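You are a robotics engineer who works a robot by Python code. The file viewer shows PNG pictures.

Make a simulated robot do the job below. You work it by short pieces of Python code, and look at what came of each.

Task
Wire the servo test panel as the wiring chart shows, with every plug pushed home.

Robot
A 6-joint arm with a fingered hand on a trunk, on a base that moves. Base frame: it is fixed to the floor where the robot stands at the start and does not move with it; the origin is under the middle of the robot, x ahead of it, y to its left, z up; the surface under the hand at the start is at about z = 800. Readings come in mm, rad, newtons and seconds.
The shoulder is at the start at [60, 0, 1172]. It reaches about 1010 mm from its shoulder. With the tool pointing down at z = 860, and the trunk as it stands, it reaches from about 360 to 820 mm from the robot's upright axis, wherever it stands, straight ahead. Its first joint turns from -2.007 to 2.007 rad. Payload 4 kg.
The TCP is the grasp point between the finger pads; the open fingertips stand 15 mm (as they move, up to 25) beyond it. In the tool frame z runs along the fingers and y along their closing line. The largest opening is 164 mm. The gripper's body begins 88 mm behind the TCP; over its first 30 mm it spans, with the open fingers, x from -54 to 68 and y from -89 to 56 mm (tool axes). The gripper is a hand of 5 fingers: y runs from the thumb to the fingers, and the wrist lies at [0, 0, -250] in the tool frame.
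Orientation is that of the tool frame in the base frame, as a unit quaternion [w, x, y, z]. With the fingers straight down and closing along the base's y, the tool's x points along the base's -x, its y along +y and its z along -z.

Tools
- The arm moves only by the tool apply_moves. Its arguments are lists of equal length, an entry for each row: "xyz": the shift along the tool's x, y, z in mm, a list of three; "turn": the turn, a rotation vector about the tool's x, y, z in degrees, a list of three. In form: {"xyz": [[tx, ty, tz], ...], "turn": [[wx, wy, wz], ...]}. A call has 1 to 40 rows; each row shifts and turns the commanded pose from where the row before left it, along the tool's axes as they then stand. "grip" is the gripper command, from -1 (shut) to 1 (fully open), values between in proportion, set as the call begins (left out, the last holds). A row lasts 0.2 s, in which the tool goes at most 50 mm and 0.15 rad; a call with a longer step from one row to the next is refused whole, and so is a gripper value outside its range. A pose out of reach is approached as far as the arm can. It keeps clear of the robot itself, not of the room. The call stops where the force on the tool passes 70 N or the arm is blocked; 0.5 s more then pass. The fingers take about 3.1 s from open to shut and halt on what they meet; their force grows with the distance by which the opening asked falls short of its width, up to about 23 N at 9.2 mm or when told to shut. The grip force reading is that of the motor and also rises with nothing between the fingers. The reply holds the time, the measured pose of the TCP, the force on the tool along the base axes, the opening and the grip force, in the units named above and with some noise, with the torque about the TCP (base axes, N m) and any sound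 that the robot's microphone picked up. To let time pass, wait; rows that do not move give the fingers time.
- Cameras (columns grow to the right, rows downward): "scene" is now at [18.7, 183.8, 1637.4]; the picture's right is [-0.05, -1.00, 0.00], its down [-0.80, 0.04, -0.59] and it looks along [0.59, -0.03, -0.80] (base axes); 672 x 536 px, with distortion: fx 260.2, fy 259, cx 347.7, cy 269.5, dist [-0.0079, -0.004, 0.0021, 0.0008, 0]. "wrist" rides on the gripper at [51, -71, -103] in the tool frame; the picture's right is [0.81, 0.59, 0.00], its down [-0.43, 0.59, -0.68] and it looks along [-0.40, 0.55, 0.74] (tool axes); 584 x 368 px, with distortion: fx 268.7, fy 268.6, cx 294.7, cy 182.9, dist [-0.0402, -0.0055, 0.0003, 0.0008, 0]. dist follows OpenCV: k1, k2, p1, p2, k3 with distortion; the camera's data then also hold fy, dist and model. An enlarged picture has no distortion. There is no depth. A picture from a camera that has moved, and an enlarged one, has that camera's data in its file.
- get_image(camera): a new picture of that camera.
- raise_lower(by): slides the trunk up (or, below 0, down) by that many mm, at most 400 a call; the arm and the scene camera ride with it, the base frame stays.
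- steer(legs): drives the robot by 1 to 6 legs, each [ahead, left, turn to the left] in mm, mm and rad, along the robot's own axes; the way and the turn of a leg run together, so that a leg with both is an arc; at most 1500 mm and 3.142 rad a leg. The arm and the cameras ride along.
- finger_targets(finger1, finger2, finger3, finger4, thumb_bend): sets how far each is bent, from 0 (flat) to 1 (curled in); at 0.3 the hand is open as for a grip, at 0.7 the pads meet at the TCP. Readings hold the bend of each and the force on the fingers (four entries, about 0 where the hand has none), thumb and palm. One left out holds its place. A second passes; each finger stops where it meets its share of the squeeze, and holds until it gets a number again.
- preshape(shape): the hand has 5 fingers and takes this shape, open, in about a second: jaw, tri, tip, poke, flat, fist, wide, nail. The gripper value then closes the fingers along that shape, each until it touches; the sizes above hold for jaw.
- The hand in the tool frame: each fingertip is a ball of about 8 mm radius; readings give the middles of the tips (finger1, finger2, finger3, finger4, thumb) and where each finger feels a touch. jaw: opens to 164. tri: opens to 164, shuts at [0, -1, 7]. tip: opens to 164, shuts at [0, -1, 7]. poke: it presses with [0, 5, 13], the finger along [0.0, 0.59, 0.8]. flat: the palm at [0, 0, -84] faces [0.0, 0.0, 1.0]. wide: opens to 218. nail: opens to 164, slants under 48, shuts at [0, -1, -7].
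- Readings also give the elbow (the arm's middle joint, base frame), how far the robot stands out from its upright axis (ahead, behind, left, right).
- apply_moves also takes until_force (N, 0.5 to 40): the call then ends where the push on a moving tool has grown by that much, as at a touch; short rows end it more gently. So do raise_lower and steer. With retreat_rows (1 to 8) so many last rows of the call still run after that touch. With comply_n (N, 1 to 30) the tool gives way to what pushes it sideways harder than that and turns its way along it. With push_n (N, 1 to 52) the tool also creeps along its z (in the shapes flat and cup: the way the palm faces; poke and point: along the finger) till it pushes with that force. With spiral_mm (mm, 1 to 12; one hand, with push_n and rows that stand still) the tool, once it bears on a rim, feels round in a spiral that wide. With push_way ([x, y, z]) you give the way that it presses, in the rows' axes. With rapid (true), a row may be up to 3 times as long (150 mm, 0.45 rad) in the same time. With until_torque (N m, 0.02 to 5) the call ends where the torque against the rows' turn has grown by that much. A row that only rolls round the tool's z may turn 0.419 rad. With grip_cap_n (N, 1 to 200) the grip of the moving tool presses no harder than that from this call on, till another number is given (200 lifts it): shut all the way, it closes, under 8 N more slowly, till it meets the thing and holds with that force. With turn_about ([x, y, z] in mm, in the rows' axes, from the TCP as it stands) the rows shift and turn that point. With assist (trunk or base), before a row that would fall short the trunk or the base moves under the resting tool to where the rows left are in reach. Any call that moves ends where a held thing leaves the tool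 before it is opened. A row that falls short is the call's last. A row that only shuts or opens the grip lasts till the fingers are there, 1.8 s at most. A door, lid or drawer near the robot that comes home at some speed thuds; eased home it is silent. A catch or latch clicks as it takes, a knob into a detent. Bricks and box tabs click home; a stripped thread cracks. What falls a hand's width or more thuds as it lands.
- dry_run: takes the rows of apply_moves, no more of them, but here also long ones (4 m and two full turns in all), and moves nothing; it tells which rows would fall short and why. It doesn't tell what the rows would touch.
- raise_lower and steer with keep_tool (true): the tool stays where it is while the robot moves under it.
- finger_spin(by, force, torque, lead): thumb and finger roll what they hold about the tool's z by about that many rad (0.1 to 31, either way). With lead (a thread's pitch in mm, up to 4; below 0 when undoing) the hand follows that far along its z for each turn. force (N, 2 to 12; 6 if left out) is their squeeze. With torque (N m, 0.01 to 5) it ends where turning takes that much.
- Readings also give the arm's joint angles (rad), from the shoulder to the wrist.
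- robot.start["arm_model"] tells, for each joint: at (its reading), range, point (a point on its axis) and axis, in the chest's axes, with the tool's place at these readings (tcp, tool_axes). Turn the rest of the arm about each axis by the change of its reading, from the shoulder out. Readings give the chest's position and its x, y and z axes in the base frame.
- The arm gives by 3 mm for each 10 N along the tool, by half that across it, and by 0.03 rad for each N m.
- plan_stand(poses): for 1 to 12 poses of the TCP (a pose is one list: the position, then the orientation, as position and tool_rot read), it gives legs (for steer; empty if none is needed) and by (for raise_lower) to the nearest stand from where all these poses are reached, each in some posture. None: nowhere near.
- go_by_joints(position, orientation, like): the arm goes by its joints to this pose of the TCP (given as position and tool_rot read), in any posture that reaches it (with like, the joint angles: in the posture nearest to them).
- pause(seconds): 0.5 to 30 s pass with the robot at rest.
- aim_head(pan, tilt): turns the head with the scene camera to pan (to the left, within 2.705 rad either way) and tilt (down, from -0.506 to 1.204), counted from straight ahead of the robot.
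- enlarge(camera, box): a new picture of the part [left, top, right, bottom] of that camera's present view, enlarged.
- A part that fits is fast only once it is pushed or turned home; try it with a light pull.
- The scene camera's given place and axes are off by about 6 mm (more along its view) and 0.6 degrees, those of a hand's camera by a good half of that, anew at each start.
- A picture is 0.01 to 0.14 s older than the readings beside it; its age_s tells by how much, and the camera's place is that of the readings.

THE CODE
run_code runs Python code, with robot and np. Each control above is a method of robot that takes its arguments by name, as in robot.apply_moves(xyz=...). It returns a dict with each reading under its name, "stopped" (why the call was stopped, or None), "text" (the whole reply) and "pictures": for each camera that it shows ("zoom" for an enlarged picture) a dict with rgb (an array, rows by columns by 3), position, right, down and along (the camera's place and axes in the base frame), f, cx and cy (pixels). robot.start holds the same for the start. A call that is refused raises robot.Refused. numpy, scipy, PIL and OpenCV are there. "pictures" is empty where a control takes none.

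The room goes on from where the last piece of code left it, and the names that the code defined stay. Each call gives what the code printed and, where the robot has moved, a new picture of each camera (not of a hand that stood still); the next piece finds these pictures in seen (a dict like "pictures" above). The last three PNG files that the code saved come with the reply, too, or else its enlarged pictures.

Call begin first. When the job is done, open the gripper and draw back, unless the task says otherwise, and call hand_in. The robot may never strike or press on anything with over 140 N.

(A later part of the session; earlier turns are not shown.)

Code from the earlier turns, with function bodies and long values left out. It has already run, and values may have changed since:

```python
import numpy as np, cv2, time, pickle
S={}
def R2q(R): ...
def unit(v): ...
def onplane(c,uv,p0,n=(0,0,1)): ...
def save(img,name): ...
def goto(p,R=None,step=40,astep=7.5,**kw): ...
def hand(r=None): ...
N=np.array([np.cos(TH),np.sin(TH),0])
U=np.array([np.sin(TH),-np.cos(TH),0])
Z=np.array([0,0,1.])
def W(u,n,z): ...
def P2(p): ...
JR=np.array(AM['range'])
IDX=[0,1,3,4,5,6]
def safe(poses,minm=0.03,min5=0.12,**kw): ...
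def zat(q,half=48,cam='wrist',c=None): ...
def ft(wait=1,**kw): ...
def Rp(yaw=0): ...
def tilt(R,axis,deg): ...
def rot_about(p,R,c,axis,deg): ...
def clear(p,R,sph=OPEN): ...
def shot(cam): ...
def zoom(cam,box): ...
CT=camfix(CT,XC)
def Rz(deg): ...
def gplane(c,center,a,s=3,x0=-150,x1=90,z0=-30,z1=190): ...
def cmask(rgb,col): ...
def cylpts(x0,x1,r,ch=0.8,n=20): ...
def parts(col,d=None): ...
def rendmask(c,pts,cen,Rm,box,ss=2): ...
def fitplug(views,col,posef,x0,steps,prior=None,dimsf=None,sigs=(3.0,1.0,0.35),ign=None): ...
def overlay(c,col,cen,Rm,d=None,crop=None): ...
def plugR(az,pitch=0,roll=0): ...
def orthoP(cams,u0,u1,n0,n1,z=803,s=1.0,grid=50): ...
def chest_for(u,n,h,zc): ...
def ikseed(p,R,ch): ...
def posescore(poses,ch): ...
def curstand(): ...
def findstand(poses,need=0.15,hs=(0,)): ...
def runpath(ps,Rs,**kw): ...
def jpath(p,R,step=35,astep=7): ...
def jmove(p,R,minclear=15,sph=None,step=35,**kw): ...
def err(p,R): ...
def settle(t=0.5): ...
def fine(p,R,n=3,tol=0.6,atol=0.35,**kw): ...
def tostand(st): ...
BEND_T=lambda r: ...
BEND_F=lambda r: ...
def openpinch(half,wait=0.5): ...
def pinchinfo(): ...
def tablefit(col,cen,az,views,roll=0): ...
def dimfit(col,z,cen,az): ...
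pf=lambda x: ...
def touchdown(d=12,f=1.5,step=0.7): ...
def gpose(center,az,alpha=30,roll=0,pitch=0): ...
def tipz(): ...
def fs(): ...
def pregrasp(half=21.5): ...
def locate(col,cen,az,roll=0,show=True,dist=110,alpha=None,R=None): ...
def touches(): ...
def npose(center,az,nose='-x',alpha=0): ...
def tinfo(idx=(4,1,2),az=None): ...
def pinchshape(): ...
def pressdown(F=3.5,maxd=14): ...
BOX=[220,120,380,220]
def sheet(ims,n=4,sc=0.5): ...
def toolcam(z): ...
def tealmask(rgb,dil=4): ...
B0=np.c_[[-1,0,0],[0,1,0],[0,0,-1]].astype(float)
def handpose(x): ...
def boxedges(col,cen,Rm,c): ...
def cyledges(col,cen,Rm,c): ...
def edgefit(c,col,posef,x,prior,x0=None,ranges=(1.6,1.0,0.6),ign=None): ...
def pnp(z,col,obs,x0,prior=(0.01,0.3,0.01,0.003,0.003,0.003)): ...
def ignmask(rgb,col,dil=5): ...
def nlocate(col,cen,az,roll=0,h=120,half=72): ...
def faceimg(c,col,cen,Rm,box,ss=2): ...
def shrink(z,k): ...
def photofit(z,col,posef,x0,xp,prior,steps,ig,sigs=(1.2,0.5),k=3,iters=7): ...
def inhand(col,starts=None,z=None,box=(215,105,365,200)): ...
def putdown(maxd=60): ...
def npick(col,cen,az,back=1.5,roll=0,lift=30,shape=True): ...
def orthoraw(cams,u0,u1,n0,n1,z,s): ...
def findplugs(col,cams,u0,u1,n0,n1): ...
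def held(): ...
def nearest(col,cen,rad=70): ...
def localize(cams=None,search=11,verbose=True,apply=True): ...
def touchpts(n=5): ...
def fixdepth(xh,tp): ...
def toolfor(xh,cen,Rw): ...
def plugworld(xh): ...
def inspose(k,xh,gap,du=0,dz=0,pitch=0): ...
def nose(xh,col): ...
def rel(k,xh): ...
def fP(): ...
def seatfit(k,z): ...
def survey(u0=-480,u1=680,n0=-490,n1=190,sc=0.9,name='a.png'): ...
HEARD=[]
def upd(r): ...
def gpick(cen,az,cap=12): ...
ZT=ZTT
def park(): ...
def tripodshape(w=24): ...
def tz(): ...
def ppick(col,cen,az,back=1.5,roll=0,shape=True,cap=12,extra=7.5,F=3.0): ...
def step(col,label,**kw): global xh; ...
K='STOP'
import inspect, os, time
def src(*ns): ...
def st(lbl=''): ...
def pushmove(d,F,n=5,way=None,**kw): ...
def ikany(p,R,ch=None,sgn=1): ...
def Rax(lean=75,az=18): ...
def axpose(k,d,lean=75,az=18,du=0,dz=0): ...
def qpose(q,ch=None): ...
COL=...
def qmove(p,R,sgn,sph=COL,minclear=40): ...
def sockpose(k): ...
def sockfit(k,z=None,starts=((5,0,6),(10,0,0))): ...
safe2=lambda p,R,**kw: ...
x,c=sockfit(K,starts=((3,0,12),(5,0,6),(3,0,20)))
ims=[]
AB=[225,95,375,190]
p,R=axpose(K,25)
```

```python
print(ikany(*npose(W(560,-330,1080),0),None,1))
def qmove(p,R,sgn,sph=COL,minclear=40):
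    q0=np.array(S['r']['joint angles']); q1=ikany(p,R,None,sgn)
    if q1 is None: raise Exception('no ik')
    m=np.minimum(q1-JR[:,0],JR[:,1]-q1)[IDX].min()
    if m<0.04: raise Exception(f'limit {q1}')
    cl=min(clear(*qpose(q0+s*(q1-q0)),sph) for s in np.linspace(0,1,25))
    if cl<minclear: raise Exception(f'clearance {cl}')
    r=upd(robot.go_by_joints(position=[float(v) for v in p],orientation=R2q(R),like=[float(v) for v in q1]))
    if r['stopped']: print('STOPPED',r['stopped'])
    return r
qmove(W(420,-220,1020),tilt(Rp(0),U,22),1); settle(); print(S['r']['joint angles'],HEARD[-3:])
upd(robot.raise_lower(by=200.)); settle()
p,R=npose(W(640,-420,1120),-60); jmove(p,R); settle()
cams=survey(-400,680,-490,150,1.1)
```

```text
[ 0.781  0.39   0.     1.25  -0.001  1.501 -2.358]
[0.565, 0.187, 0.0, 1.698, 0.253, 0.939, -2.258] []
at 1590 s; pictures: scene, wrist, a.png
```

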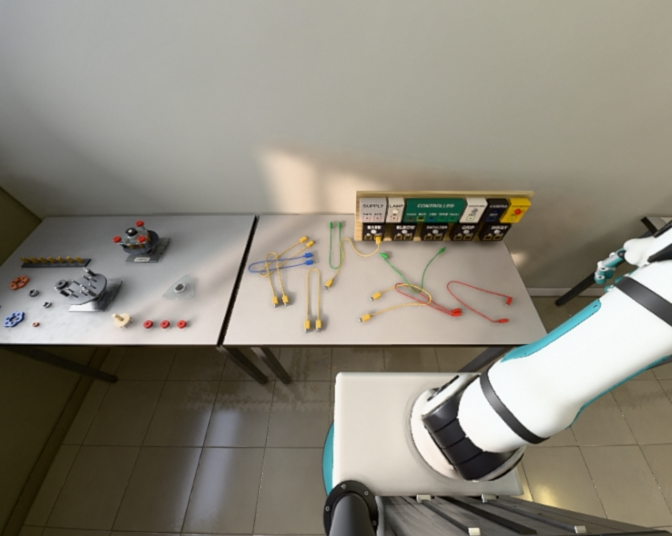

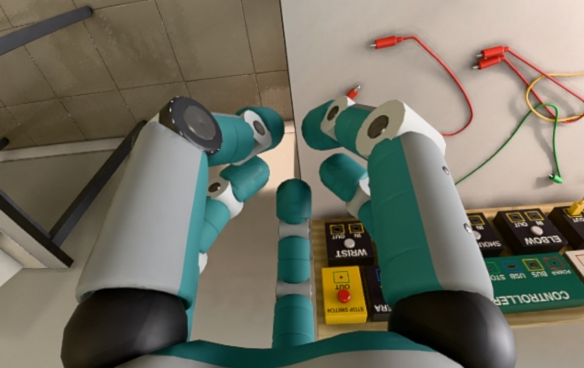

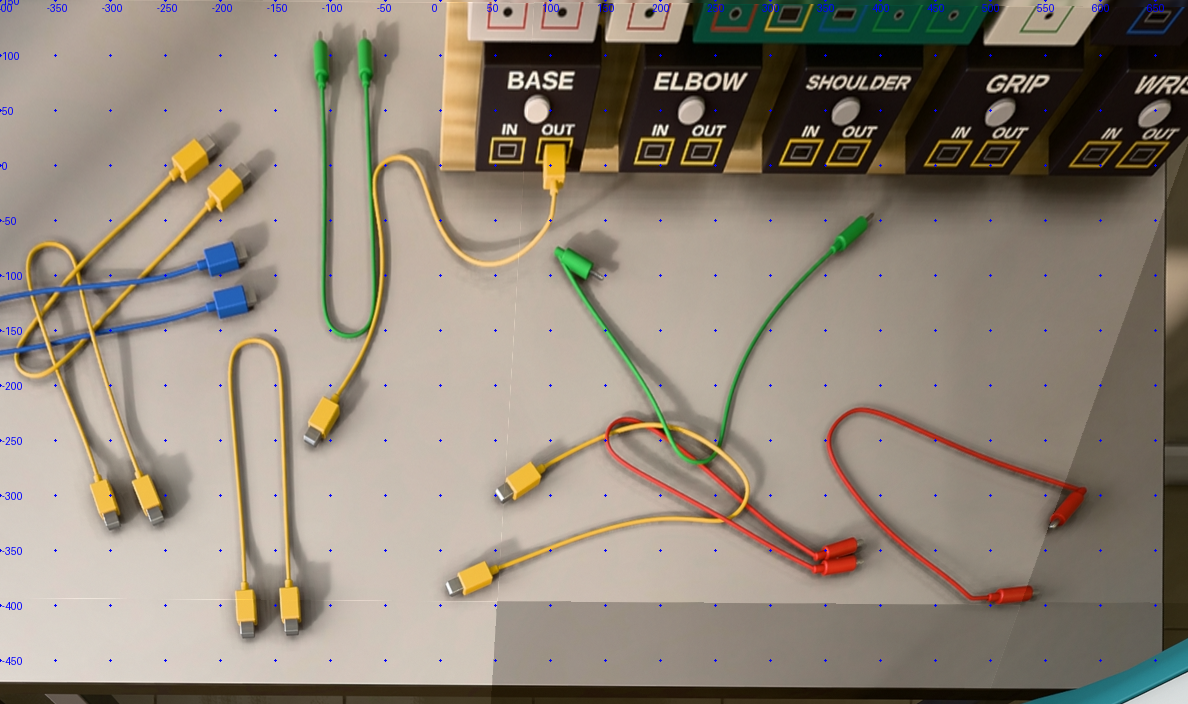

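```python
ims=[]
tripodshape(22); hand(); ims.append(shot('wrist')['rgb'])
for k in range(6):
    ft(finger1=1.0,wait=0.6); print(S['r']['bend'],S['r']['fingertips'][0],S['r']['fingertips'][3],S['r']['finger forces'])
    if k in(1,): ims.append(shot('wrist')['rgb'])
    if S['r']['bend'][0]>0.97: break
ims.append(shot('wrist')['rgb']); hand()
sheet(ims,3,0.7)
c=shot('scene'); z=zat(S['p']+Z*40,half=60,cam='scene',c=c); save(z['rgb'],'b.png')
```

```text
fingers w 94.6 bend [0.09, 0.71, 0.71, 1.0, 0.59] tips [[109.5, -35.8, -6.7], [10.1, 15.7, -6.4], [-10.9, 14.7, -6.9], [20.1, 7.0, -46.4], [0.4, -19.3, -6.9]]
[0.46, 0.71, 0.71, 1.0, 0.57] [49.4, -16.7, 16.0] [20.1, 7.0, -46.4] [0.0, 0.1, 0.0, 0.0, 0.0, 0.0]
[0.84, 0.71, 0.7, 1.0, 0.6] [-13.5, 4.0, -16.4] [20.1, 7.0, -46.4] [0.0, 0.1, 0.1, 0.1, 0.0, 0.0]
[0.88, 0.71, 0.71, 1.0, 0.59] [-15.3, 4.8, -24.1] [20.0, 7.6, -50.3] [0.0, 0.0, 0.0, 0.1, 0.0, 0.0]
[0.89, 0.71, 0.71, 1.0, 0.6] [-15.0, 4.9, -25.5] [20.1, 8.2, -50.5] [0.1, 0.1, 0.0, 0.0, 0.0, 0.0]
[0.89, 0.71, 0.71, 1.0, 0.61] [-15.0, 4.9, -25.5] [20.1, 8.2, -50.5] [0.0, 0.0, 0.0, 0.0, 0.0, 0.1]
[0.89, 0.71, 0.71, 1.0, 0.6] [-15.0, 4.9, -25.5] [20.1, 8.2, -50.5] [0.0, 0.0, 0.0, 0.0, 0.1, 0.0]
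fingers w 19.2 bend [0.89, 0.71, 0.71, 1.0, 0.6] tips [[-15.0, 4.9, -25.5], [10.1, 15.7, -6.4], [-10.9, 15.3, -6.9], [20.1, 8.2, -50.5], [0.4, -19.3, -6.9]]
at 1615 s; pictures: scene, wrist, a.png, b.png
```

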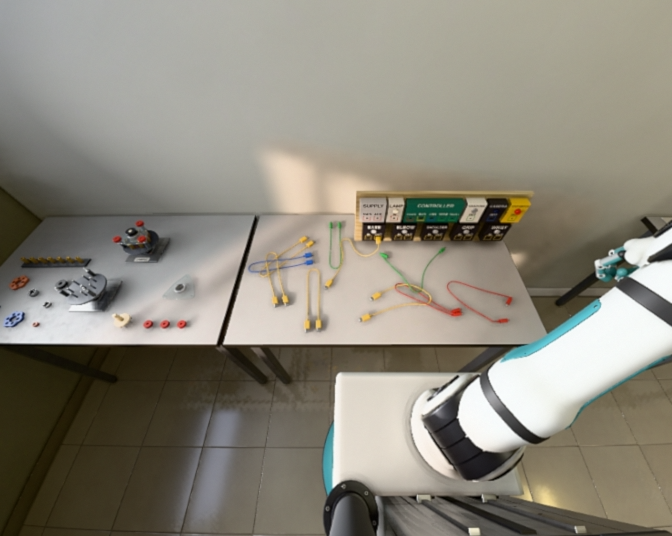

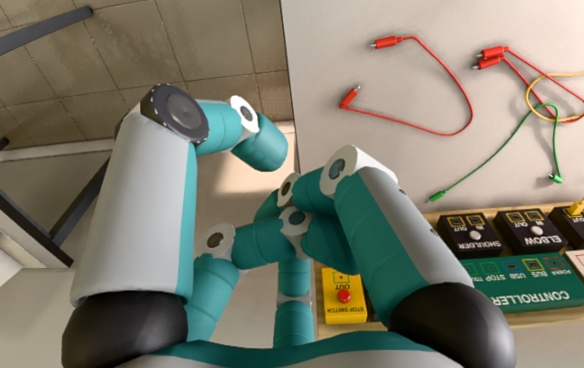

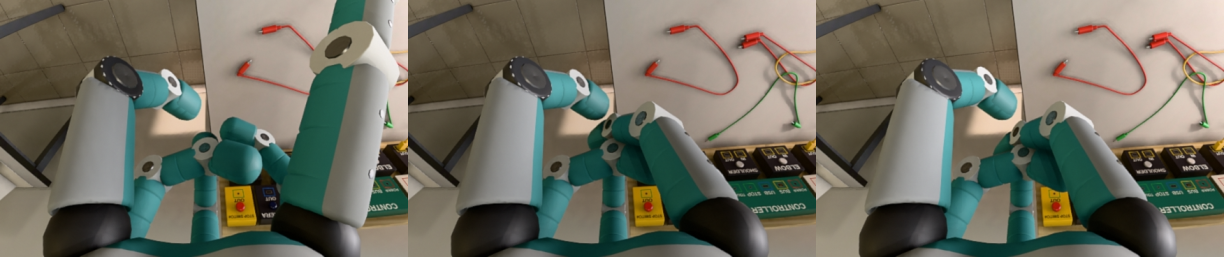

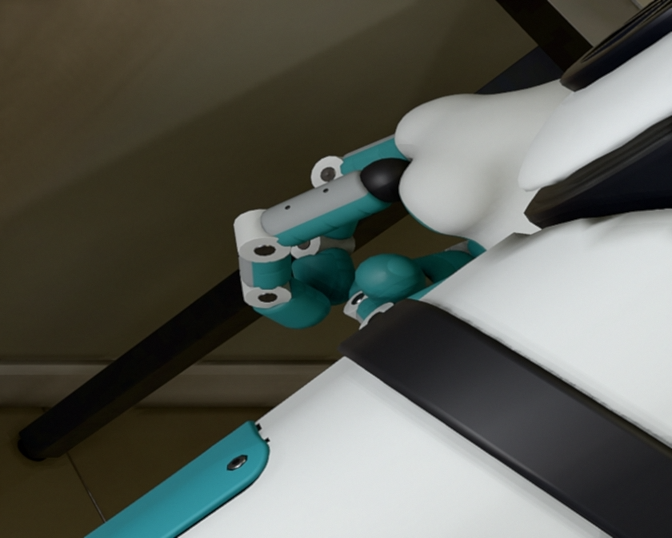

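```python
z=zoom('wrist',[200,90,400,216]); save(z['rgb'],'a.png'); zt=toolcam(z); print({k:v for k,v in zt.items() if k!='rgb'}); print(CT['position'])
print(BEND_T,BEND_F)
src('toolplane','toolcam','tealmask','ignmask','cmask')
print(B0)
```

```text
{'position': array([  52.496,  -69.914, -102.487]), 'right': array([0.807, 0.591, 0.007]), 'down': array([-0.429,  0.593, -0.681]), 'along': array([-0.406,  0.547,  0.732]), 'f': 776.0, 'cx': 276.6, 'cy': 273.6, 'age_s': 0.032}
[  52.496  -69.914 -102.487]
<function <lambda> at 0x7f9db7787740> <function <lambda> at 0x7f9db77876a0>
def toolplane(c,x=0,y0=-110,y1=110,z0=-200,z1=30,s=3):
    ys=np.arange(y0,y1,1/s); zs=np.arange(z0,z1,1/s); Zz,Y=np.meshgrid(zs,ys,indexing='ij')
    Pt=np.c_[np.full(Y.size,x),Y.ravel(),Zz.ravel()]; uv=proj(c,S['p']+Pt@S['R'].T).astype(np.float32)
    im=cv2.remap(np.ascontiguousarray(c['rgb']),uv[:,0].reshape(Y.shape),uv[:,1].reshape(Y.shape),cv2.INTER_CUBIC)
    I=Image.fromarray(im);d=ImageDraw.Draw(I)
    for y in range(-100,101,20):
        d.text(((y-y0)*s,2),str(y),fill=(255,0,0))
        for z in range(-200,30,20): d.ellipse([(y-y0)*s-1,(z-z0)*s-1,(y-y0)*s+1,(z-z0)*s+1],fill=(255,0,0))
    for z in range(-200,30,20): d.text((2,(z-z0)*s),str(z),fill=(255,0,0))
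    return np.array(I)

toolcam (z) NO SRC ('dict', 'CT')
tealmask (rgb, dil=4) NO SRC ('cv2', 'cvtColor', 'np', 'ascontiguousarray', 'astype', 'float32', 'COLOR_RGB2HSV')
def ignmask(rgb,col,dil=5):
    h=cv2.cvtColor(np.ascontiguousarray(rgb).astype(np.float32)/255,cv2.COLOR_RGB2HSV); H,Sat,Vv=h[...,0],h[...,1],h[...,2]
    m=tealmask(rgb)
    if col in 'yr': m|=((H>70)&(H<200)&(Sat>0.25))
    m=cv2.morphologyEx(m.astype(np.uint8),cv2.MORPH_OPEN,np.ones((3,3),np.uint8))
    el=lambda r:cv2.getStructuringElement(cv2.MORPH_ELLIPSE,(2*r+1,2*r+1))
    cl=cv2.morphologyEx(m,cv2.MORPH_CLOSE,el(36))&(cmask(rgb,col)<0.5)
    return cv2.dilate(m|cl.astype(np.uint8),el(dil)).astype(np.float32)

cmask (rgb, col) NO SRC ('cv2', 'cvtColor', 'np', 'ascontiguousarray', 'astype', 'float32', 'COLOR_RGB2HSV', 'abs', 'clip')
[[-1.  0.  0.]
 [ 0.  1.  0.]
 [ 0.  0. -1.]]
at 1615 s; pictures: a.png
```

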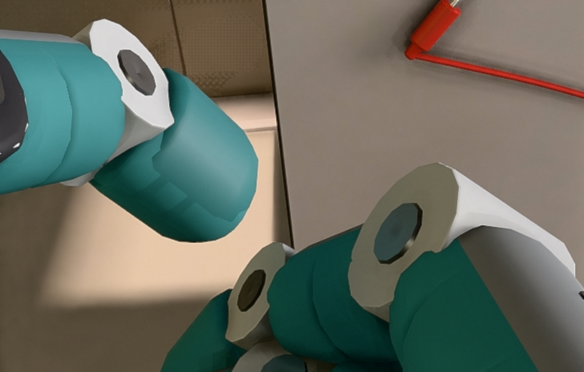

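```python
def fplane(zt,uv,azd,off):
    e=np.array([np.cos(np.radians(azd)),np.sin(np.radians(azd)),0]); l=np.array([-e[1],e[0],0]); s=np.sign(l@zt['position'])
    P=onplane(zt,uv,l*s*off,l); return np.array([P@e,P[2]]).round(1)
for off in (8,9,10,11):
    print(off,'f1 DIP',fplane(zt,(251,290),-18,off),'f1 PIP',fplane(zt,(397,232),-18,off),'thumb DIP',fplane(zt,(136,72),-90,off))
c=toolcam(shot('wrist'))
for off in (9,10,11): print('thumb PIP',fplane(c,(180,113),-90,off),'f4 DIP',fplane(c,(294,218),198,off),'f4 PIP',fplane(c,(213,241),198,off))
```

```text
8 f1 DIP [  5.7 -22. ] f1 PIP [ 34.8 -37. ] thumb DIP [ 41.1 -10.8]
9 f1 DIP [  7.3 -23.9] f1 PIP [ 35.6 -38.6] thumb DIP [ 41.7 -12.8]
10 f1 DIP [  8.8 -25.8] f1 PIP [ 36.5 -40.1] thumb DIP [ 42.4 -14.9]
11 f1 DIP [ 10.4 -27.7] f1 PIP [ 37.4 -41.7] thumb DIP [ 43. -17.]
thumb PIP [ 60.8 -40.8] f4 DIP [ -3.4 -38. ] f4 PIP [ 30.2 -41.3]
thumb PIP [ 61.  -42.3] f4 DIP [ -3.7 -38.9] f4 PIP [ 29.4 -42.1]
thumb PIP [ 61.2 -43.7] f4 DIP [ -4.  -39.8] f4 PIP [ 28.6 -43. ]
at 1615 s; pictures: none, as the robot has not moved
```

```python
ft(finger3=0.64,wait=0.8); ft(finger3=0.64,wait=0.5); hand()
def tips(n=4): return np.mean([settle(0.5)['fingertips'] for i in range(n)],0)
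def tframe(t):
    a=unit(t[2]-t[1]); w=t[1]-t[4]; l=unit(w-a*(w@a)); up=np.cross(a,l)
    return np.c_[a,l,up], w@l, (t[4]-t[1])@a, np.linalg.norm(t[2]-t[1])
t=tips(); F,gap,xt,sp=tframe(t); print(t,F,gap,xt,sp,'pitch',np.degrees(np.arcsin(F[2,0])))
def tpose(cen,az,t,w,back=2.,cth=2.0):
    """tool pose with tips level 8 mm over the table; plug's right side cth from thumb tip"""
    F,gap,xt,sp=tframe(t); R=plugR(az)@F.T
    xm=((t[1]+t[2])/2-t[4])@F[:,0]
    c=t[4]+F[:,1]*(8+cth+w/2)+F[:,0]*(xm+back)
    return np.r_[cen[:2],ZT+8]-R@c,R
cen=W(517,-390,ZT+6.4); p,R=tpose(cen,-85,t,12.8); print(ikany(p,R),ikany(p+Z*100,R))
print(findstand([(p,R),(p+Z*100,R)]))
```

```text
fingers w 18.8 bend [0.89, 0.71, 0.64, 1.0, 0.6] tips [[-15.0, 4.9, -25.5], [10.1, 15.7, -6.4], [-12.0, 16.6, 7.6], [20.1, 8.2, -50.5], [0.4, -19.3, -6.9]]
[[-15.    4.9 -25.5]
 [ 10.1  15.7  -6.4]
 [-12.   16.6   7.6]
 [ 20.1   8.2 -50.5]
 [  0.4 -19.3  -6.9]] [[-0.844  0.113 -0.524]
 [ 0.034  0.987  0.157]
 [ 0.535  0.115 -0.837]] 35.69594987587846 6.718568482852008 26.1767072031606 pitch 32.332154398094964
None None
((np.float64(213.0399194197313), np.float64(-794.0878264703059), 0, 1100), np.float64(0.15458000318439052), [array([ 0.505,  0.491,  0.   ,  2.377, -1.953,  0.423,  1.385]), array([ 0.504,  0.188,  0.   ,  2.408, -1.319,  0.405,  0.698])])
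at 1621 s; pictures: scene, wrist
```

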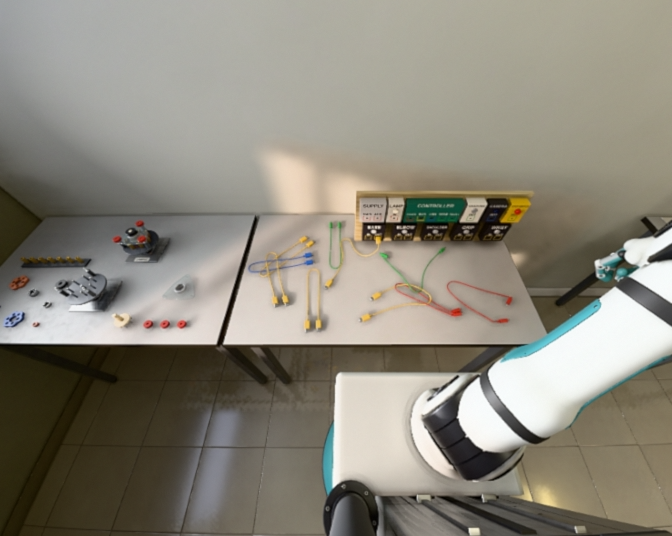

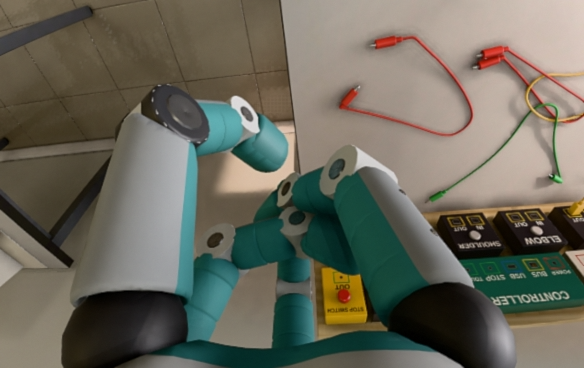

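```python
def pscore(poses,ch):
    sc=9;qs=[]
    for p,R in poses:
        q=ikany(p,R,ch,1)
        if q is None: return -9,None
        m=np.minimum(q-JR[:,0],JR[:,1]-q)[IDX]; sc=min(sc,m.min(),q[5]-0.3,(q[3]-0.6),1.35-abs(q[4])); qs.append(q)
    return sc,qs
def findstand2(poses,need=0.12,zs=(900,1000,1100,1200,1300)):
    u0,n0,h0,z0=curstand(); c=[]; um=np.mean([P2(p)[0] for p,R in poses])
    for u in [u0]+list(um+np.array([0,-130,130,-260,260,-400,400])):
        for n in [n0,-700,-780,-860,-940,-1010]:
            if n<-1015 or u<-600 or u>1000: continue
            for z in [z0]+list(zs):
                c.append((np.hypot(u-u0,n-n0)+(200 if (u!=u0 or n!=n0) else 0)+0.3*abs(z-z0),u,n,0,z))
    c.sort(); best=(-9,None,None)
    for cost,u,n,h,z in c:
        sc,qs=pscore(poses,chest_for(u,n,h,z))
        if sc>=need: return (u,n,h,z),sc,qs
        if sc>best[0]: best=(sc,(u,n,h,z),qs)
    return best[1],best[0],best[2]
t0=time.time(); stn,sc,qs=findstand2([(p,R),(p+Z*100,R)]); print(stn,sc,qs,time.time()-t0)
HYB=np.array([[0,-19,-7,9],[10,16,-6,9],[-12,17,7,9],[0,-42,-13,10],[24,33,-13,10],[0,-61,-42,11],[33,46,-42,11],[-33,46,-42,11],[34,-11,-38,10],[-29,-9,-42,10],[52,-70,-110,26],[0,0,-105,56],[0,0,-190,42],[0,0,-250,58]],float)
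tostand(stn); settle(); print(curstand())
jmove(p+Z*100,R,sph=HYB); settle(0.8); print(localize(apply=False))
z=zat(cen,72); x,cost,(cen,Rm)=tablefit('r',cen,-85,[z]); print(x,cost); save(overlay(z,'r',cen,Rm),'a.png')
```

```text
(np.float64(151.6730445698227), np.float64(-794.0878264703059), 0, 900) 0.185027618279328 [array([ 0.645,  0.035,  0.   ,  2.256, -0.762,  0.485, -0.033]), array([ 0.645, -0.11 ,  0.   ,  2.131, -0.522,  0.703, -0.321])] 0.0839836597442627
(np.float64(151.6730445698227), np.float64(-794.0878264703059), np.float64(-0.005934753370314849), 1097.2)
loc ['GRIP_IN', 'GRIP_OUT'] du,dn,dz,dth [ 0.323 -2.654 -0.839  0.001] sd [0.19 2.69 0.59] res 0.5
[ 0.323 -2.654 -0.839  0.001]
[ 513.239 -386.292  -83.45 ] 3.6451833175471977
at 1629 s; pictures: scene, wrist, a.png
```

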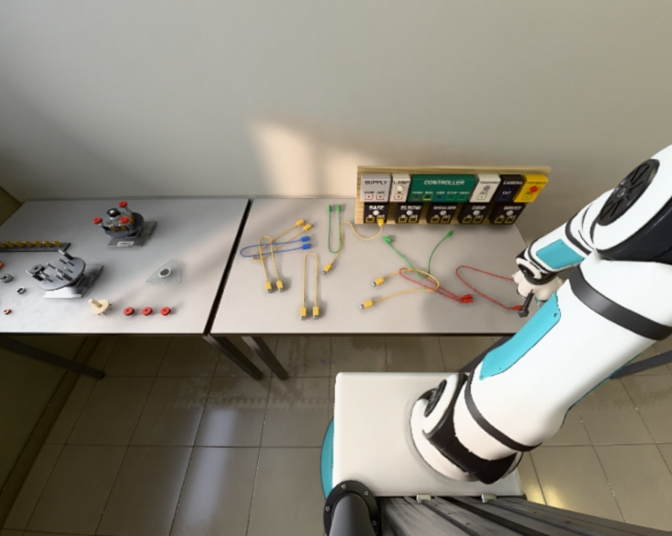

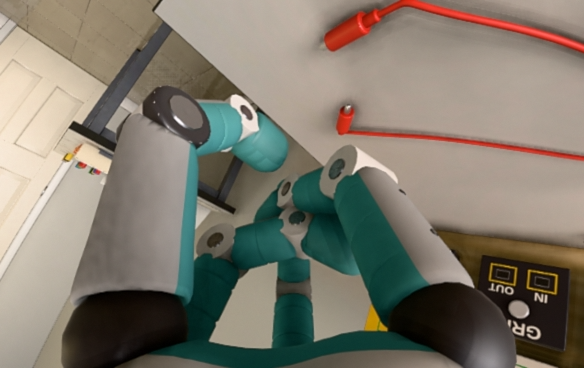

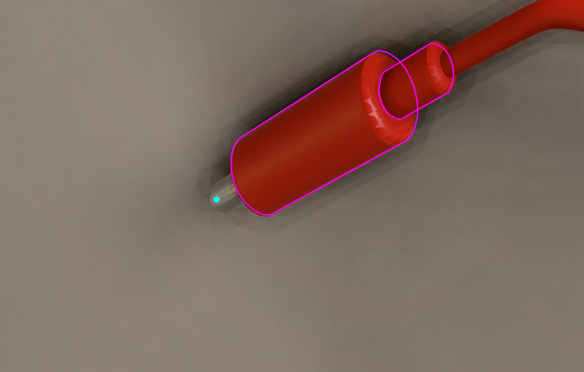

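```python
r=upd(robot.raise_lower(by=-170.,keep_tool=True)); print(r['stopped'],r['joint angles'],curstand()); settle()
z=zat(cen,72); x,cost,(cen,Rm)=tablefit('r',cen,x[2],[z]); print(x,cost)
t=np.array(S['r']['fingertips']); p,R=tpose(cen,x[2],t,12.8,back=2.5,cth=2.2)
safe([(p+Z*30,R)],grip_cap_n=200); print(fine(p+Z*9,R)); ims=[zoom('wrist',BOX)['rgb']]
pressdown(2.0); print('down',tinfo(),fP(),(S['p']-p).round(1),S['r']['touch']); ims.append(zoom('wrist',BOX)['rgb'])
sheet(ims,2,1.0)
```

```text
None [0.635, -0.059, 0.0, 2.15, -0.578, 0.646, -0.251] (np.float64(151.6730445698227), np.float64(-794.0878264703059), np.float64(-0.005934753370314849), 927.5)
[ 513.237 -386.28   -83.363] 3.484999284171259
(np.float64(0.6069589009554756), np.float64(0.3065814312651))
down 4:[0.4, -19.3, -6.9] z808.4 f0.1 dNone | 1:[10.1, 15.7, -6.4] z808.6 f0.5 d[5.9, -0.9, 6.7] | 2:[-12.2, 16.8, 6.8] z809.4 f2.1 d[4.9, 1.2, 8.5] [0.2 2.5 0.2] [-0.8 -0.8  0.8] [None, [16.0, 14.8, 0.3], [-7.3, 18.0, 15.3], None, None]
at 1643 s; pictures: scene, wrist, a.png
```

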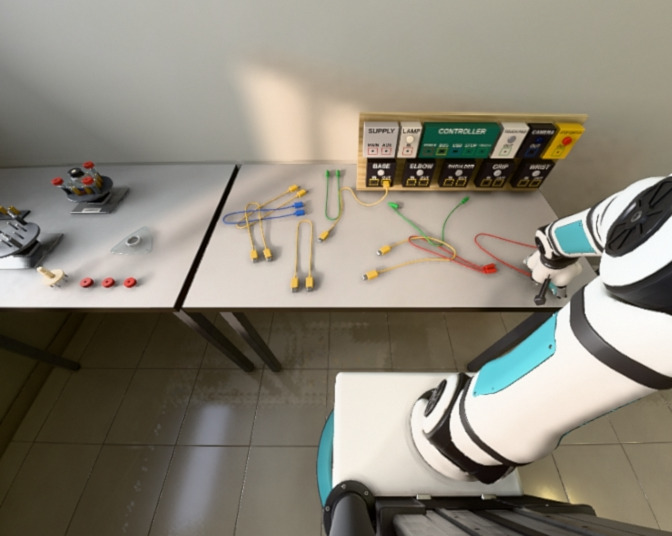

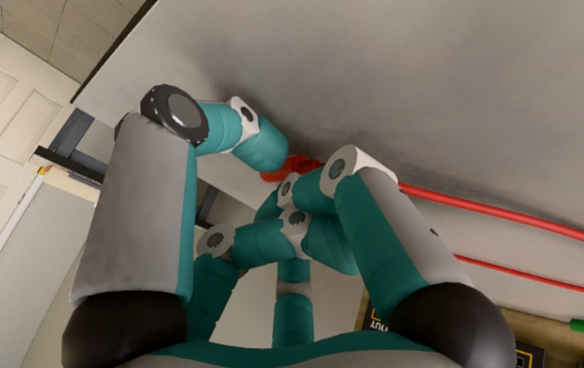

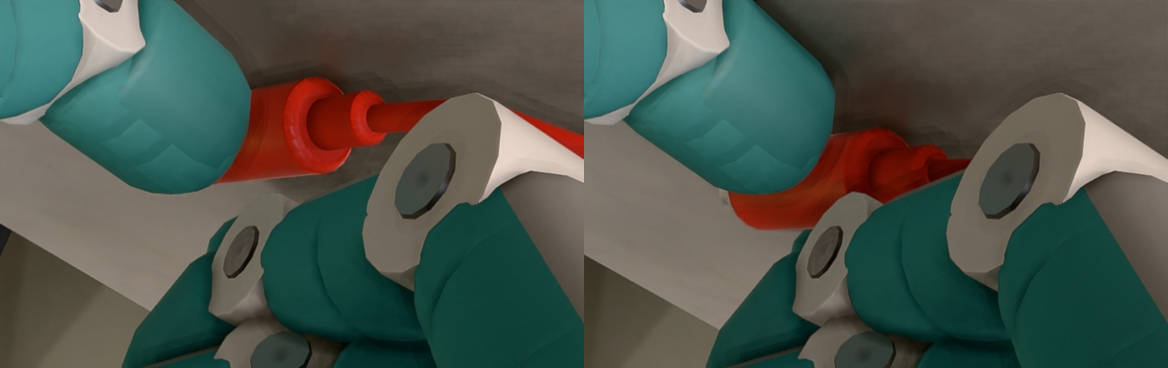

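```python
ims=[]
ft(finger2=1.0,finger3=1.0,wait=0.5); print('shut',tinfo(),fP(),S['r']['bend']); ims.append(zoom('wrist',BOX)['rgb'])
goto(S['p']+Z*15,step=4); settle(); print('lifted',tinfo(),fP()); ims.append(zoom('wrist',BOX)['rgb'])
sheet(ims,2,1.0)
```

```text
shut 4:[0.4, -19.3, -6.9] z809.1 f0.5 d[1.9, 6.3, 1.3] | 1:[2.4, 5.3, -13.9] z817.8 f0.1 dNone | 2:[-9.6, 12.0, 5.0] z809.4 f3.5 d[5.8, 1.3, 9.0] [0.6 3.5 0.8] [0.9, 0.78, 0.67, 1.0, 0.6]
lifted 4:[0.4, -19.3, -6.9] z822.5 f0.0 dNone | 1:[2.4, 5.3, -13.9] z831.1 f0.1 dNone | 2:[-5.5, 9.2, 4.5] z820.4 f0.0 dNone [-0.3  0.2 -0.1]
at 1647 s; pictures: scene, wrist, a.png
```

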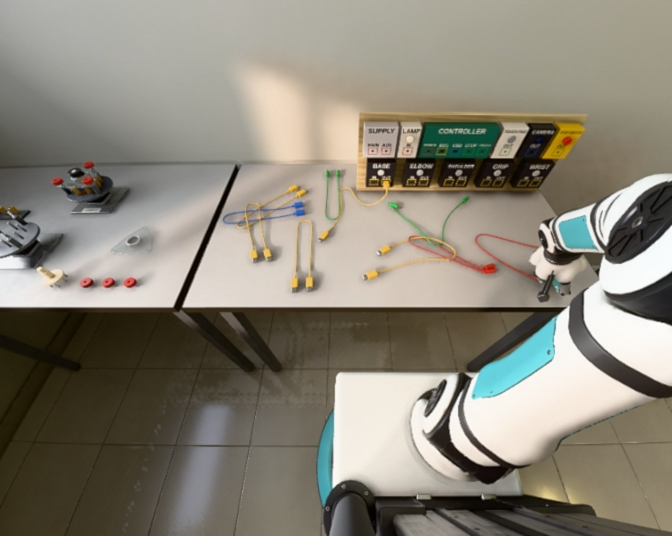

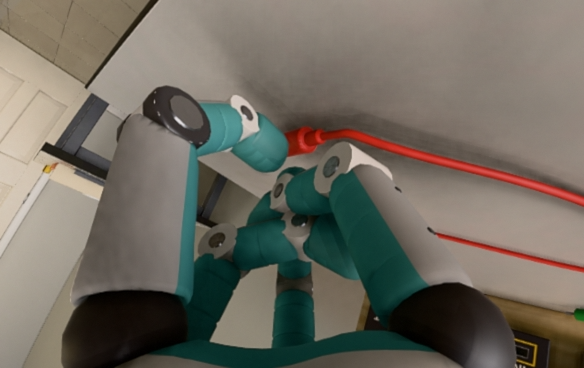

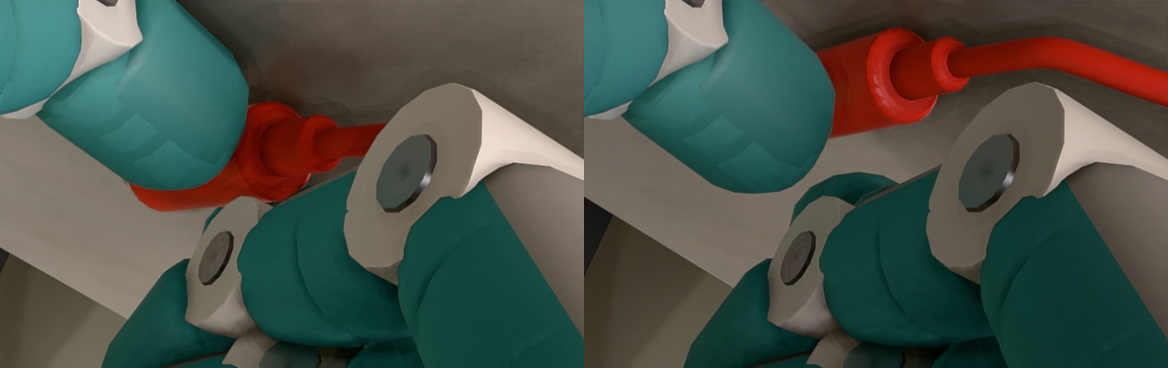

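```python
def hybshape(w,b3,bt=None):
    tripodshape(w)
    for k in range(5):
        ft(finger1=1.0,wait=0.5)
        if S['r']['bend'][0]>0.875: break
    kw=dict(finger3=b3); 
    if bt is not None: kw['thumb_bend']=bt
    ft(wait=0.6,**kw); ft(wait=0.5,**kw); return np.array(S['r']['fingertips'])
goto(S['p']+Z*110,step=20); settle()
t=hybshape(19,0.655,0.62); hand()
def rest(t,lift3=0.,liftt=0.):
    """frame (nose,left,up) in tool axes with thumb tip, f3 tip and f2's lowest part on the table"""
    e=unit(np.r_[t[1][:2],0]); dip=e*(np.linalg.norm(t[1][:2])+22.3)+[0,0,t[1][2]-6.0]
    best=None
    for q,r in ((t[1],8.3),(dip,9.0)):
        up=np.array([0,0,-1.])
        for i in range(6):
            A=t[4]-up*(8.3+liftt);B=t[2]-up*(9.3+lift3);C=q-up*r; up=unit(np.cross(B-A,C-A)); up*=-np.sign(up[2])
        if best is None or up[2]<best[2]: best=up
    return best
up=rest(t); print(up,[(t[i]-t[4])@up for i in (1,2)])
```

```text
fingers w 17.9 bend [0.88, 0.71, 0.65, 1.0, 0.64] tips [[-15.6, 5.6, -23.7], [10.4, 14.8, -6.5], [-9.7, 14.9, 6.2], [20.2, 7.2, -51.0], [-0.5, -15.0, -5.1]]
[-0.561  0.167 -0.811] [np.float64(-2.226947897113146e-16), np.float64(0.9999999999999988)]
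at 1674 s; pictures: scene, wrist
```

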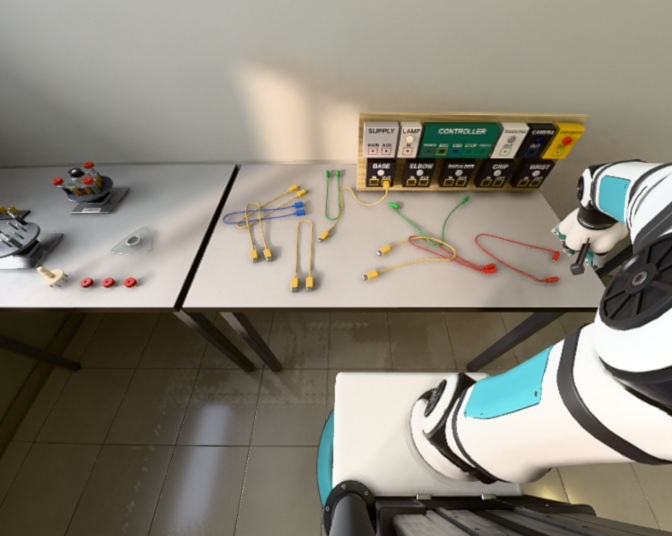

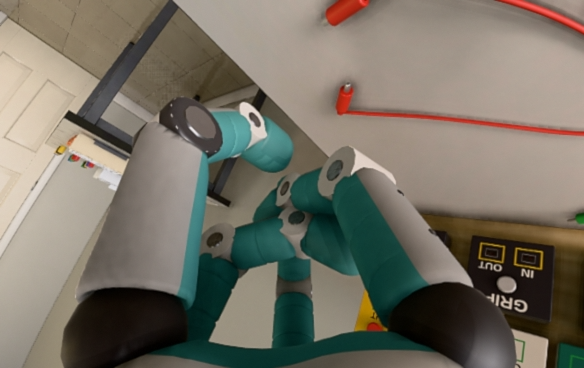

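```python
for b in (0.62,0.62,0.60,0.62):
    ft(thumb_bend=b,wait=0.6); print(b,S['r']['bend'][4],S['r']['fingertips'][4])
hand()
```

```text
0.62 0.63 [-0.5, -16.9, -2.0]
0.62 0.63 [0.0, -15.0, -5.4]
0.6 0.61 [-0.4, -25.4, 3.7]
0.62 0.63 [-0.1, -21.2, 4.1]
fingers w 27.3 bend [0.88, 0.71, 0.65, 1.0, 0.63] tips [[-15.6, 5.6, -23.7], [10.4, 14.8, -6.5], [-9.7, 14.9, 6.2], [20.2, 7.2, -51.0], [-0.1, -21.2, 4.1]]
at 1681 s; pictures: scene, wrist
```

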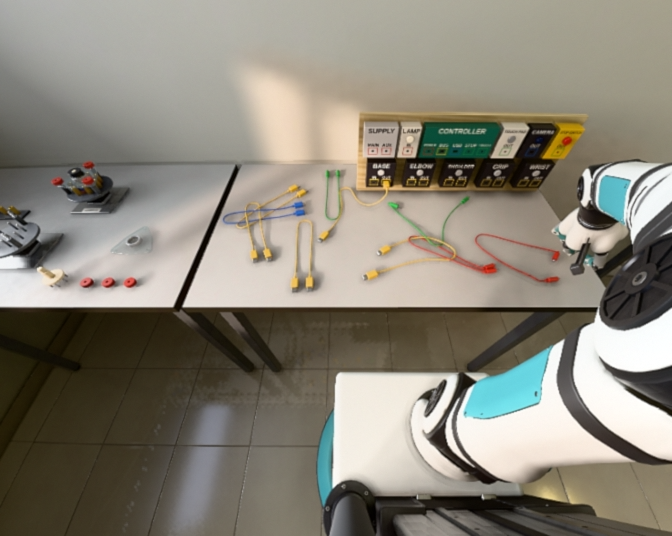

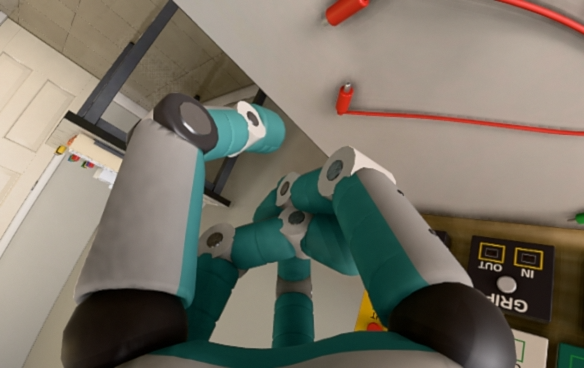

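```python
def rest(t,lift3=0.,liftt=0.):
    e=unit(np.r_[t[1][:2],0]); dip=e*(np.linalg.norm(t[1][:2])+22.3)+[0,0,t[1][2]-6.0]
    ups=[]
    for q,r in ((t[1],8.3),(dip,9.0)):
        up=np.array([0,0,-1.])
        for i in range(6):
            A=t[4]-up*(8.6+liftt);B=t[2]-up*(9.3+lift3);C=q-up*r; up=unit(np.cross(B-A,C-A)); up*=-np.sign(up[2])
        ups.append(up)
    return min(ups,key=lambda u:u[2])
def hframe(t,**kw):
    up=rest(t,**kw); a=t[2]-t[1]; a=unit(a-up*(a@up)); return np.c_[a,np.cross(up,a),up]
def hpose(cen,az,t,w,x3=6.,cl=1.5,**kw):
    """f3 tip x3 ahead of the body's middle, plug's left side cl from tips 2,3"""
    F=hframe(t,**kw); R=plugR(az)@F.T
    c=t[2]-F[:,0]*x3-F[:,1]*(8+cl+w/2)-F[:,2]*(9.3+kw.get('lift3',0))
    return np.r_[cen[:2],ZT]-R@c,R
def relt(cen,az):
    tp=S['p']+np.array(S['r']['fingertips'])@S['R'].T; return ((tp-np.r_[cen[:2],ZT])@plugR(az))[[4,1,2]].round(1).tolist()
t=np.array(S['r']['fingertips']); F=hframe(t); print(F,((t-t[2])@F)[[4,1]],np.degrees(np.arcsin(F[2,0])))
p,R=hpose(cen,x[2],t,12.8); safe([(p+Z*70,R)]); settle(0.8)
z=zat(cen,72); x,cost,(cen,Rm)=tablefit('r',cen,x[2],[z]); print(x,cost); ims=[overlay(z,'r',cen,Rm)]
p,R=hpose(cen,x[2],t,12.8,x3=7,cl=2.0)
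safe([(p+Z*30,R)],grip_cap_n=200); print(fine(p+Z*8,R))
pressdown(1.5); print('down',tinfo(),fP(),relt(cen,x[2]),S['r']['touch']); ims.append(zoom('wrist',BOX)['rgb'])
sheet(ims,2,1.0)
```

```text
[[-0.879 -0.026 -0.476]
 [ 0.     0.998 -0.056]
 [ 0.477 -0.05  -0.877]] [[ -9.456 -36.192  -0.7  ]
 [-23.724  -0.      1.571]] 28.502776004510718
[ 514.707 -388.765  -81.239] 5.835281220712682
(np.float64(1.3075413552508093), np.float64(0.42849145271113526))
down 4:[0.7, -18.6, 1.6] z811.4 f0.0 dNone | 1:[10.4, 14.8, -6.5] z812.3 f0.0 dNone | 2:[-8.8, 12.6, 6.4] z810.0 f5.0 d[3.9, 2.8, 10.0] [0.2 4.  0.4] [[-4.9, -15.7, 11.7], [-17.3, 17.8, 12.6], [5.7, 15.5, 10.3]] [None, None, [-4.9, 15.4, 16.4], None, None]
at 1695 s; pictures: scene, wrist, a.png
```

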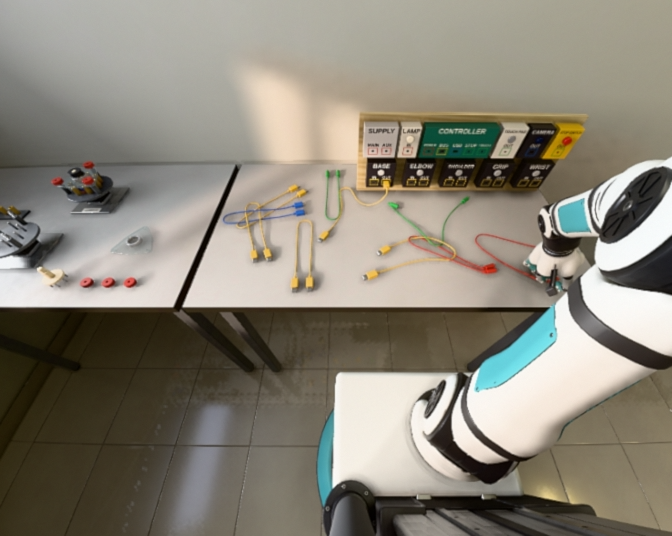

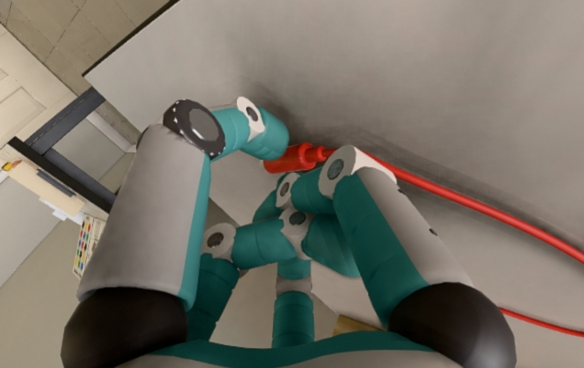

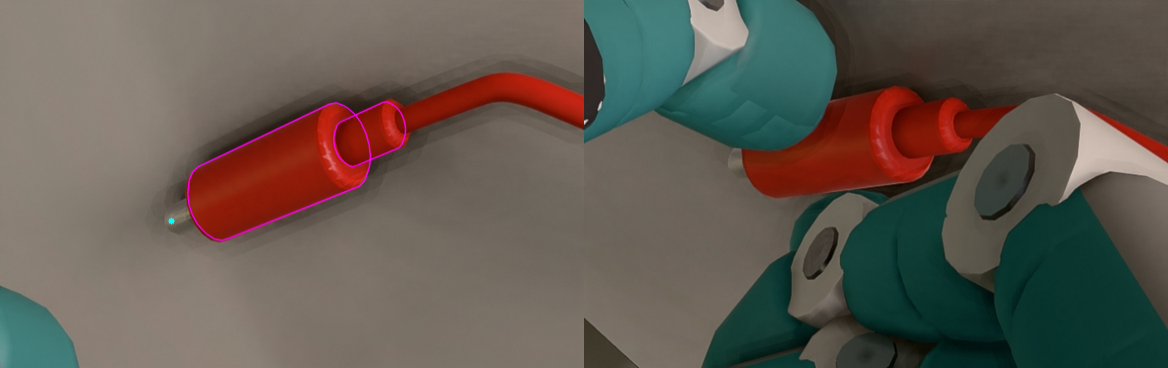

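```python
Rw=plugR(x[2])
goto(S['p']+Z*0.8); settle()
for i in range(4):
    c3=S['p']+S['R']@np.array(S['r']['fingertips'][2])
    pp,RR=rot_about(S['p'],S['R'],c3,-Rw[:,1],2.5); goto(pp,RR); settle(0.6)
    print(i,relt(cen,x[2]),S['r']['finger forces'],fP(),S['r']['touch'])
    if S['r']['finger forces'][1]>0.5: break
print('up in tool',S['R'].T@Z, 'nose in tool',S['R'].T@Rw[:,0]); hand()
save(zoom('wrist',BOX)['rgb'],'a.png')
```

```text
0 [[-4.7, -14.7, 12.6], [-15.7, 17.5, 10.2], [1.5, 11.3, 10.8]] [0.0, 0.4, 0.7, 0.0, 0.0, 0.0] [0.2 1.9 0.5] [None, None, [0.8, 10.2, 11.3], None, None]
Traceback (most recent call last):
  File "code143", line 6, in <module>
    print(i,relt(cen,x[2]),S['r']['finger forces'],fP(),S['r']['touch'])
                                                        ~~~~~~^^^^^^^^^
KeyError: 'touch'
at 1699 s; pictures: scene, wrist
```

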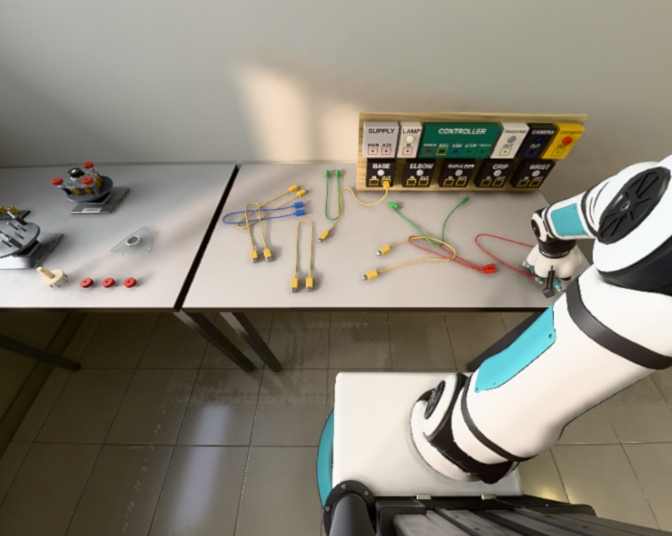

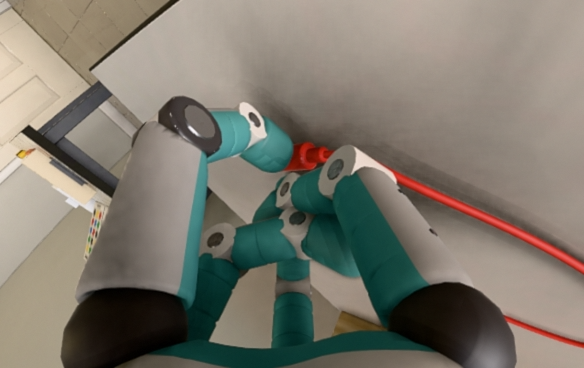

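```python
for i in range(6):
    settle(0.5); r=S['r']; print(r['time'],r['bend'],np.array(r['fingertips'])[[4,1,2]].tolist(),r['finger forces'],relt(cen,x[2]))
save(zoom('wrist',BOX)['rgb'],'a.png')
```

```text
1699.1 [0.89, 0.71, 0.65, 1.0, 0.63] [[-0.5, -14.8, -4.8], [10.4, 14.8, -6.5], [-10.5, 15.0, 6.8]] [0.0, 0.0, 0.0, 0.0, 0.1, 0.0] [[-5.6, -11.6, 16.4], [-15.7, 17.8, 10.6], [9.0, 17.9, 9.9]]
1699.6 [0.89, 0.71, 0.65, 1.0, 0.63] [[0.0, -16.5, -3.0], [10.4, 14.8, -6.5], [-10.5, 15.0, 6.8]] [0.1, 0.0, 0.1, 0.0, 0.1, 0.1] [[-5.2, -13.5, 14.7], [-15.8, 17.7, 10.6], [9.0, 17.8, 9.9]]
1700.1 [0.89, 0.71, 0.65, 1.0, 0.63] [[-0.2, -16.7, 0.5], [10.4, 14.8, -6.5], [-10.5, 15.0, 6.8]] [0.0, 0.0, 0.1, 0.0, 0.0, 0.0] [[-3.2, -13.7, 11.8], [-15.7, 17.8, 10.6], [9.0, 17.9, 9.9]]
1700.6 [0.89, 0.71, 0.65, 1.0, 0.64] [[-0.1, -18.5, 1.2], [10.4, 14.8, -6.5], [-10.5, 15.0, 6.8]] [0.1, 0.0, 0.0, 0.0, 0.0, 0.1] [[-2.9, -15.6, 11.2], [-15.7, 17.8, 10.5], [9.0, 17.9, 9.8]]
1701.1 [0.89, 0.71, 0.65, 1.0, 0.64] [[-0.2, -17.5, -2.1], [10.4, 14.8, -6.5], [-10.5, 15.0, 6.8]] [0.0, 0.0, 0.0, 0.1, 0.1, 0.0] [[-4.4, -14.4, 14.1], [-15.6, 17.8, 10.6], [9.1, 17.8, 9.9]]
1701.7 [0.89, 0.71, 0.65, 1.0, 0.63] [[0.0, -15.3, -3.5], [10.4, 14.8, -6.5], [-10.5, 15.0, 6.8]] [0.0, 0.0, 0.0, 0.0, 0.1, 0.0] [[-5.3, -12.3, 15.0], [-15.7, 17.7, 10.5], [9.1, 17.7, 9.8]]
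at 1702 s; pictures: scene, wrist, a.png
```

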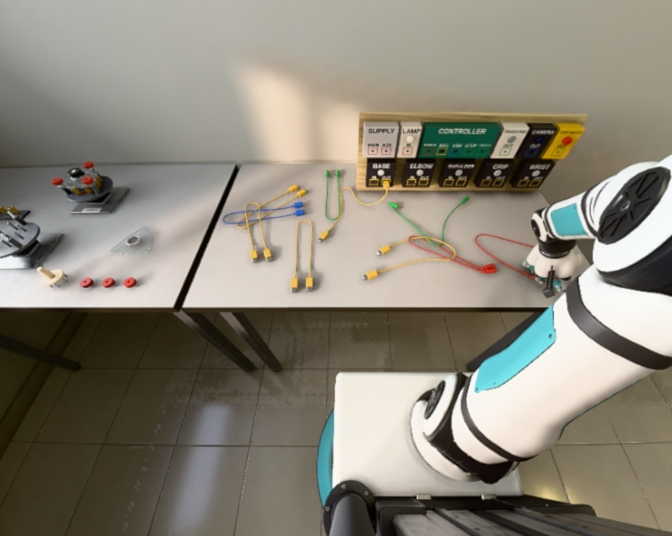

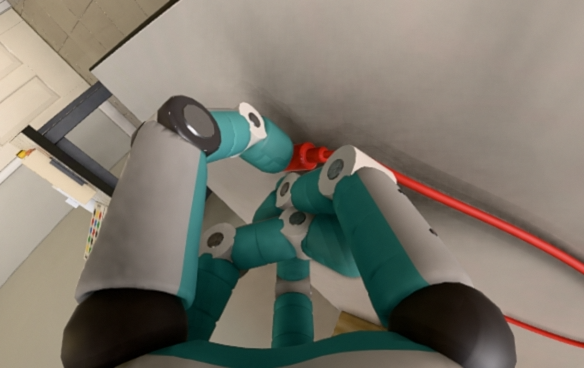

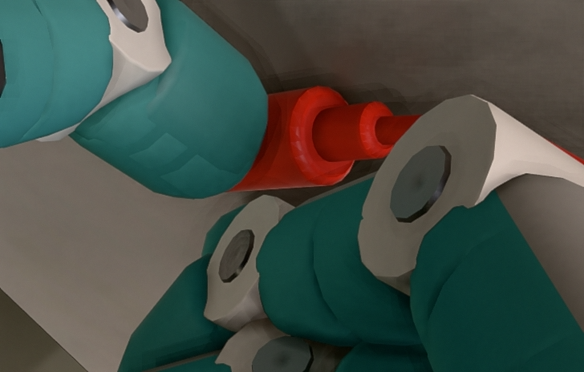

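```python
goto(S['p']+Z*40,step=10); settle()
for b in (0.60,0.58,0.61,0.63,0.65,0.60):
    ft(thumb_bend=b,wait=0.5); o=[]
    for i in range(6): settle(0.5); o.append(S['r']['fingertips'][4][1:])
    print(b,S['r']['bend'][4],o)
```

```text
0.6 0.61 [[-18.8, -1.9], [-21.2, -1.7], [-22.8, 1.3], [-25.2, 3.8], [-25.2, 3.8], [-25.2, 3.8]]
0.58 0.57 [[-30.8, 3.5], [-30.8, 3.5], [-30.8, 3.5], [-30.8, 3.5], [-30.8, 3.5], [-30.8, 3.5]]
0.61 0.62 [[-22.6, 3.6], [-22.6, 3.6], [-22.6, 3.6], [-22.6, 3.6], [-22.6, 3.6], [-22.6, 3.6]]
0.63 0.64 [[-19.0, 4.4], [-19.0, 4.4], [-19.0, 4.4], [-19.0, 4.4], [-19.0, 4.4], [-19.0, 4.4]]
0.65 0.66 [[-16.9, 4.5], [-16.9, 4.5], [-16.9, 4.5], [-16.9, 4.5], [-16.9, 4.5], [-16.9, 4.5]]
0.6 0.6 [[-24.4, 3.8], [-24.4, 3.8], [-24.4, 3.8], [-24.4, 3.8], [-24.4, 3.8], [-24.4, 3.8]]
at 1730 s; pictures: scene, wrist
```

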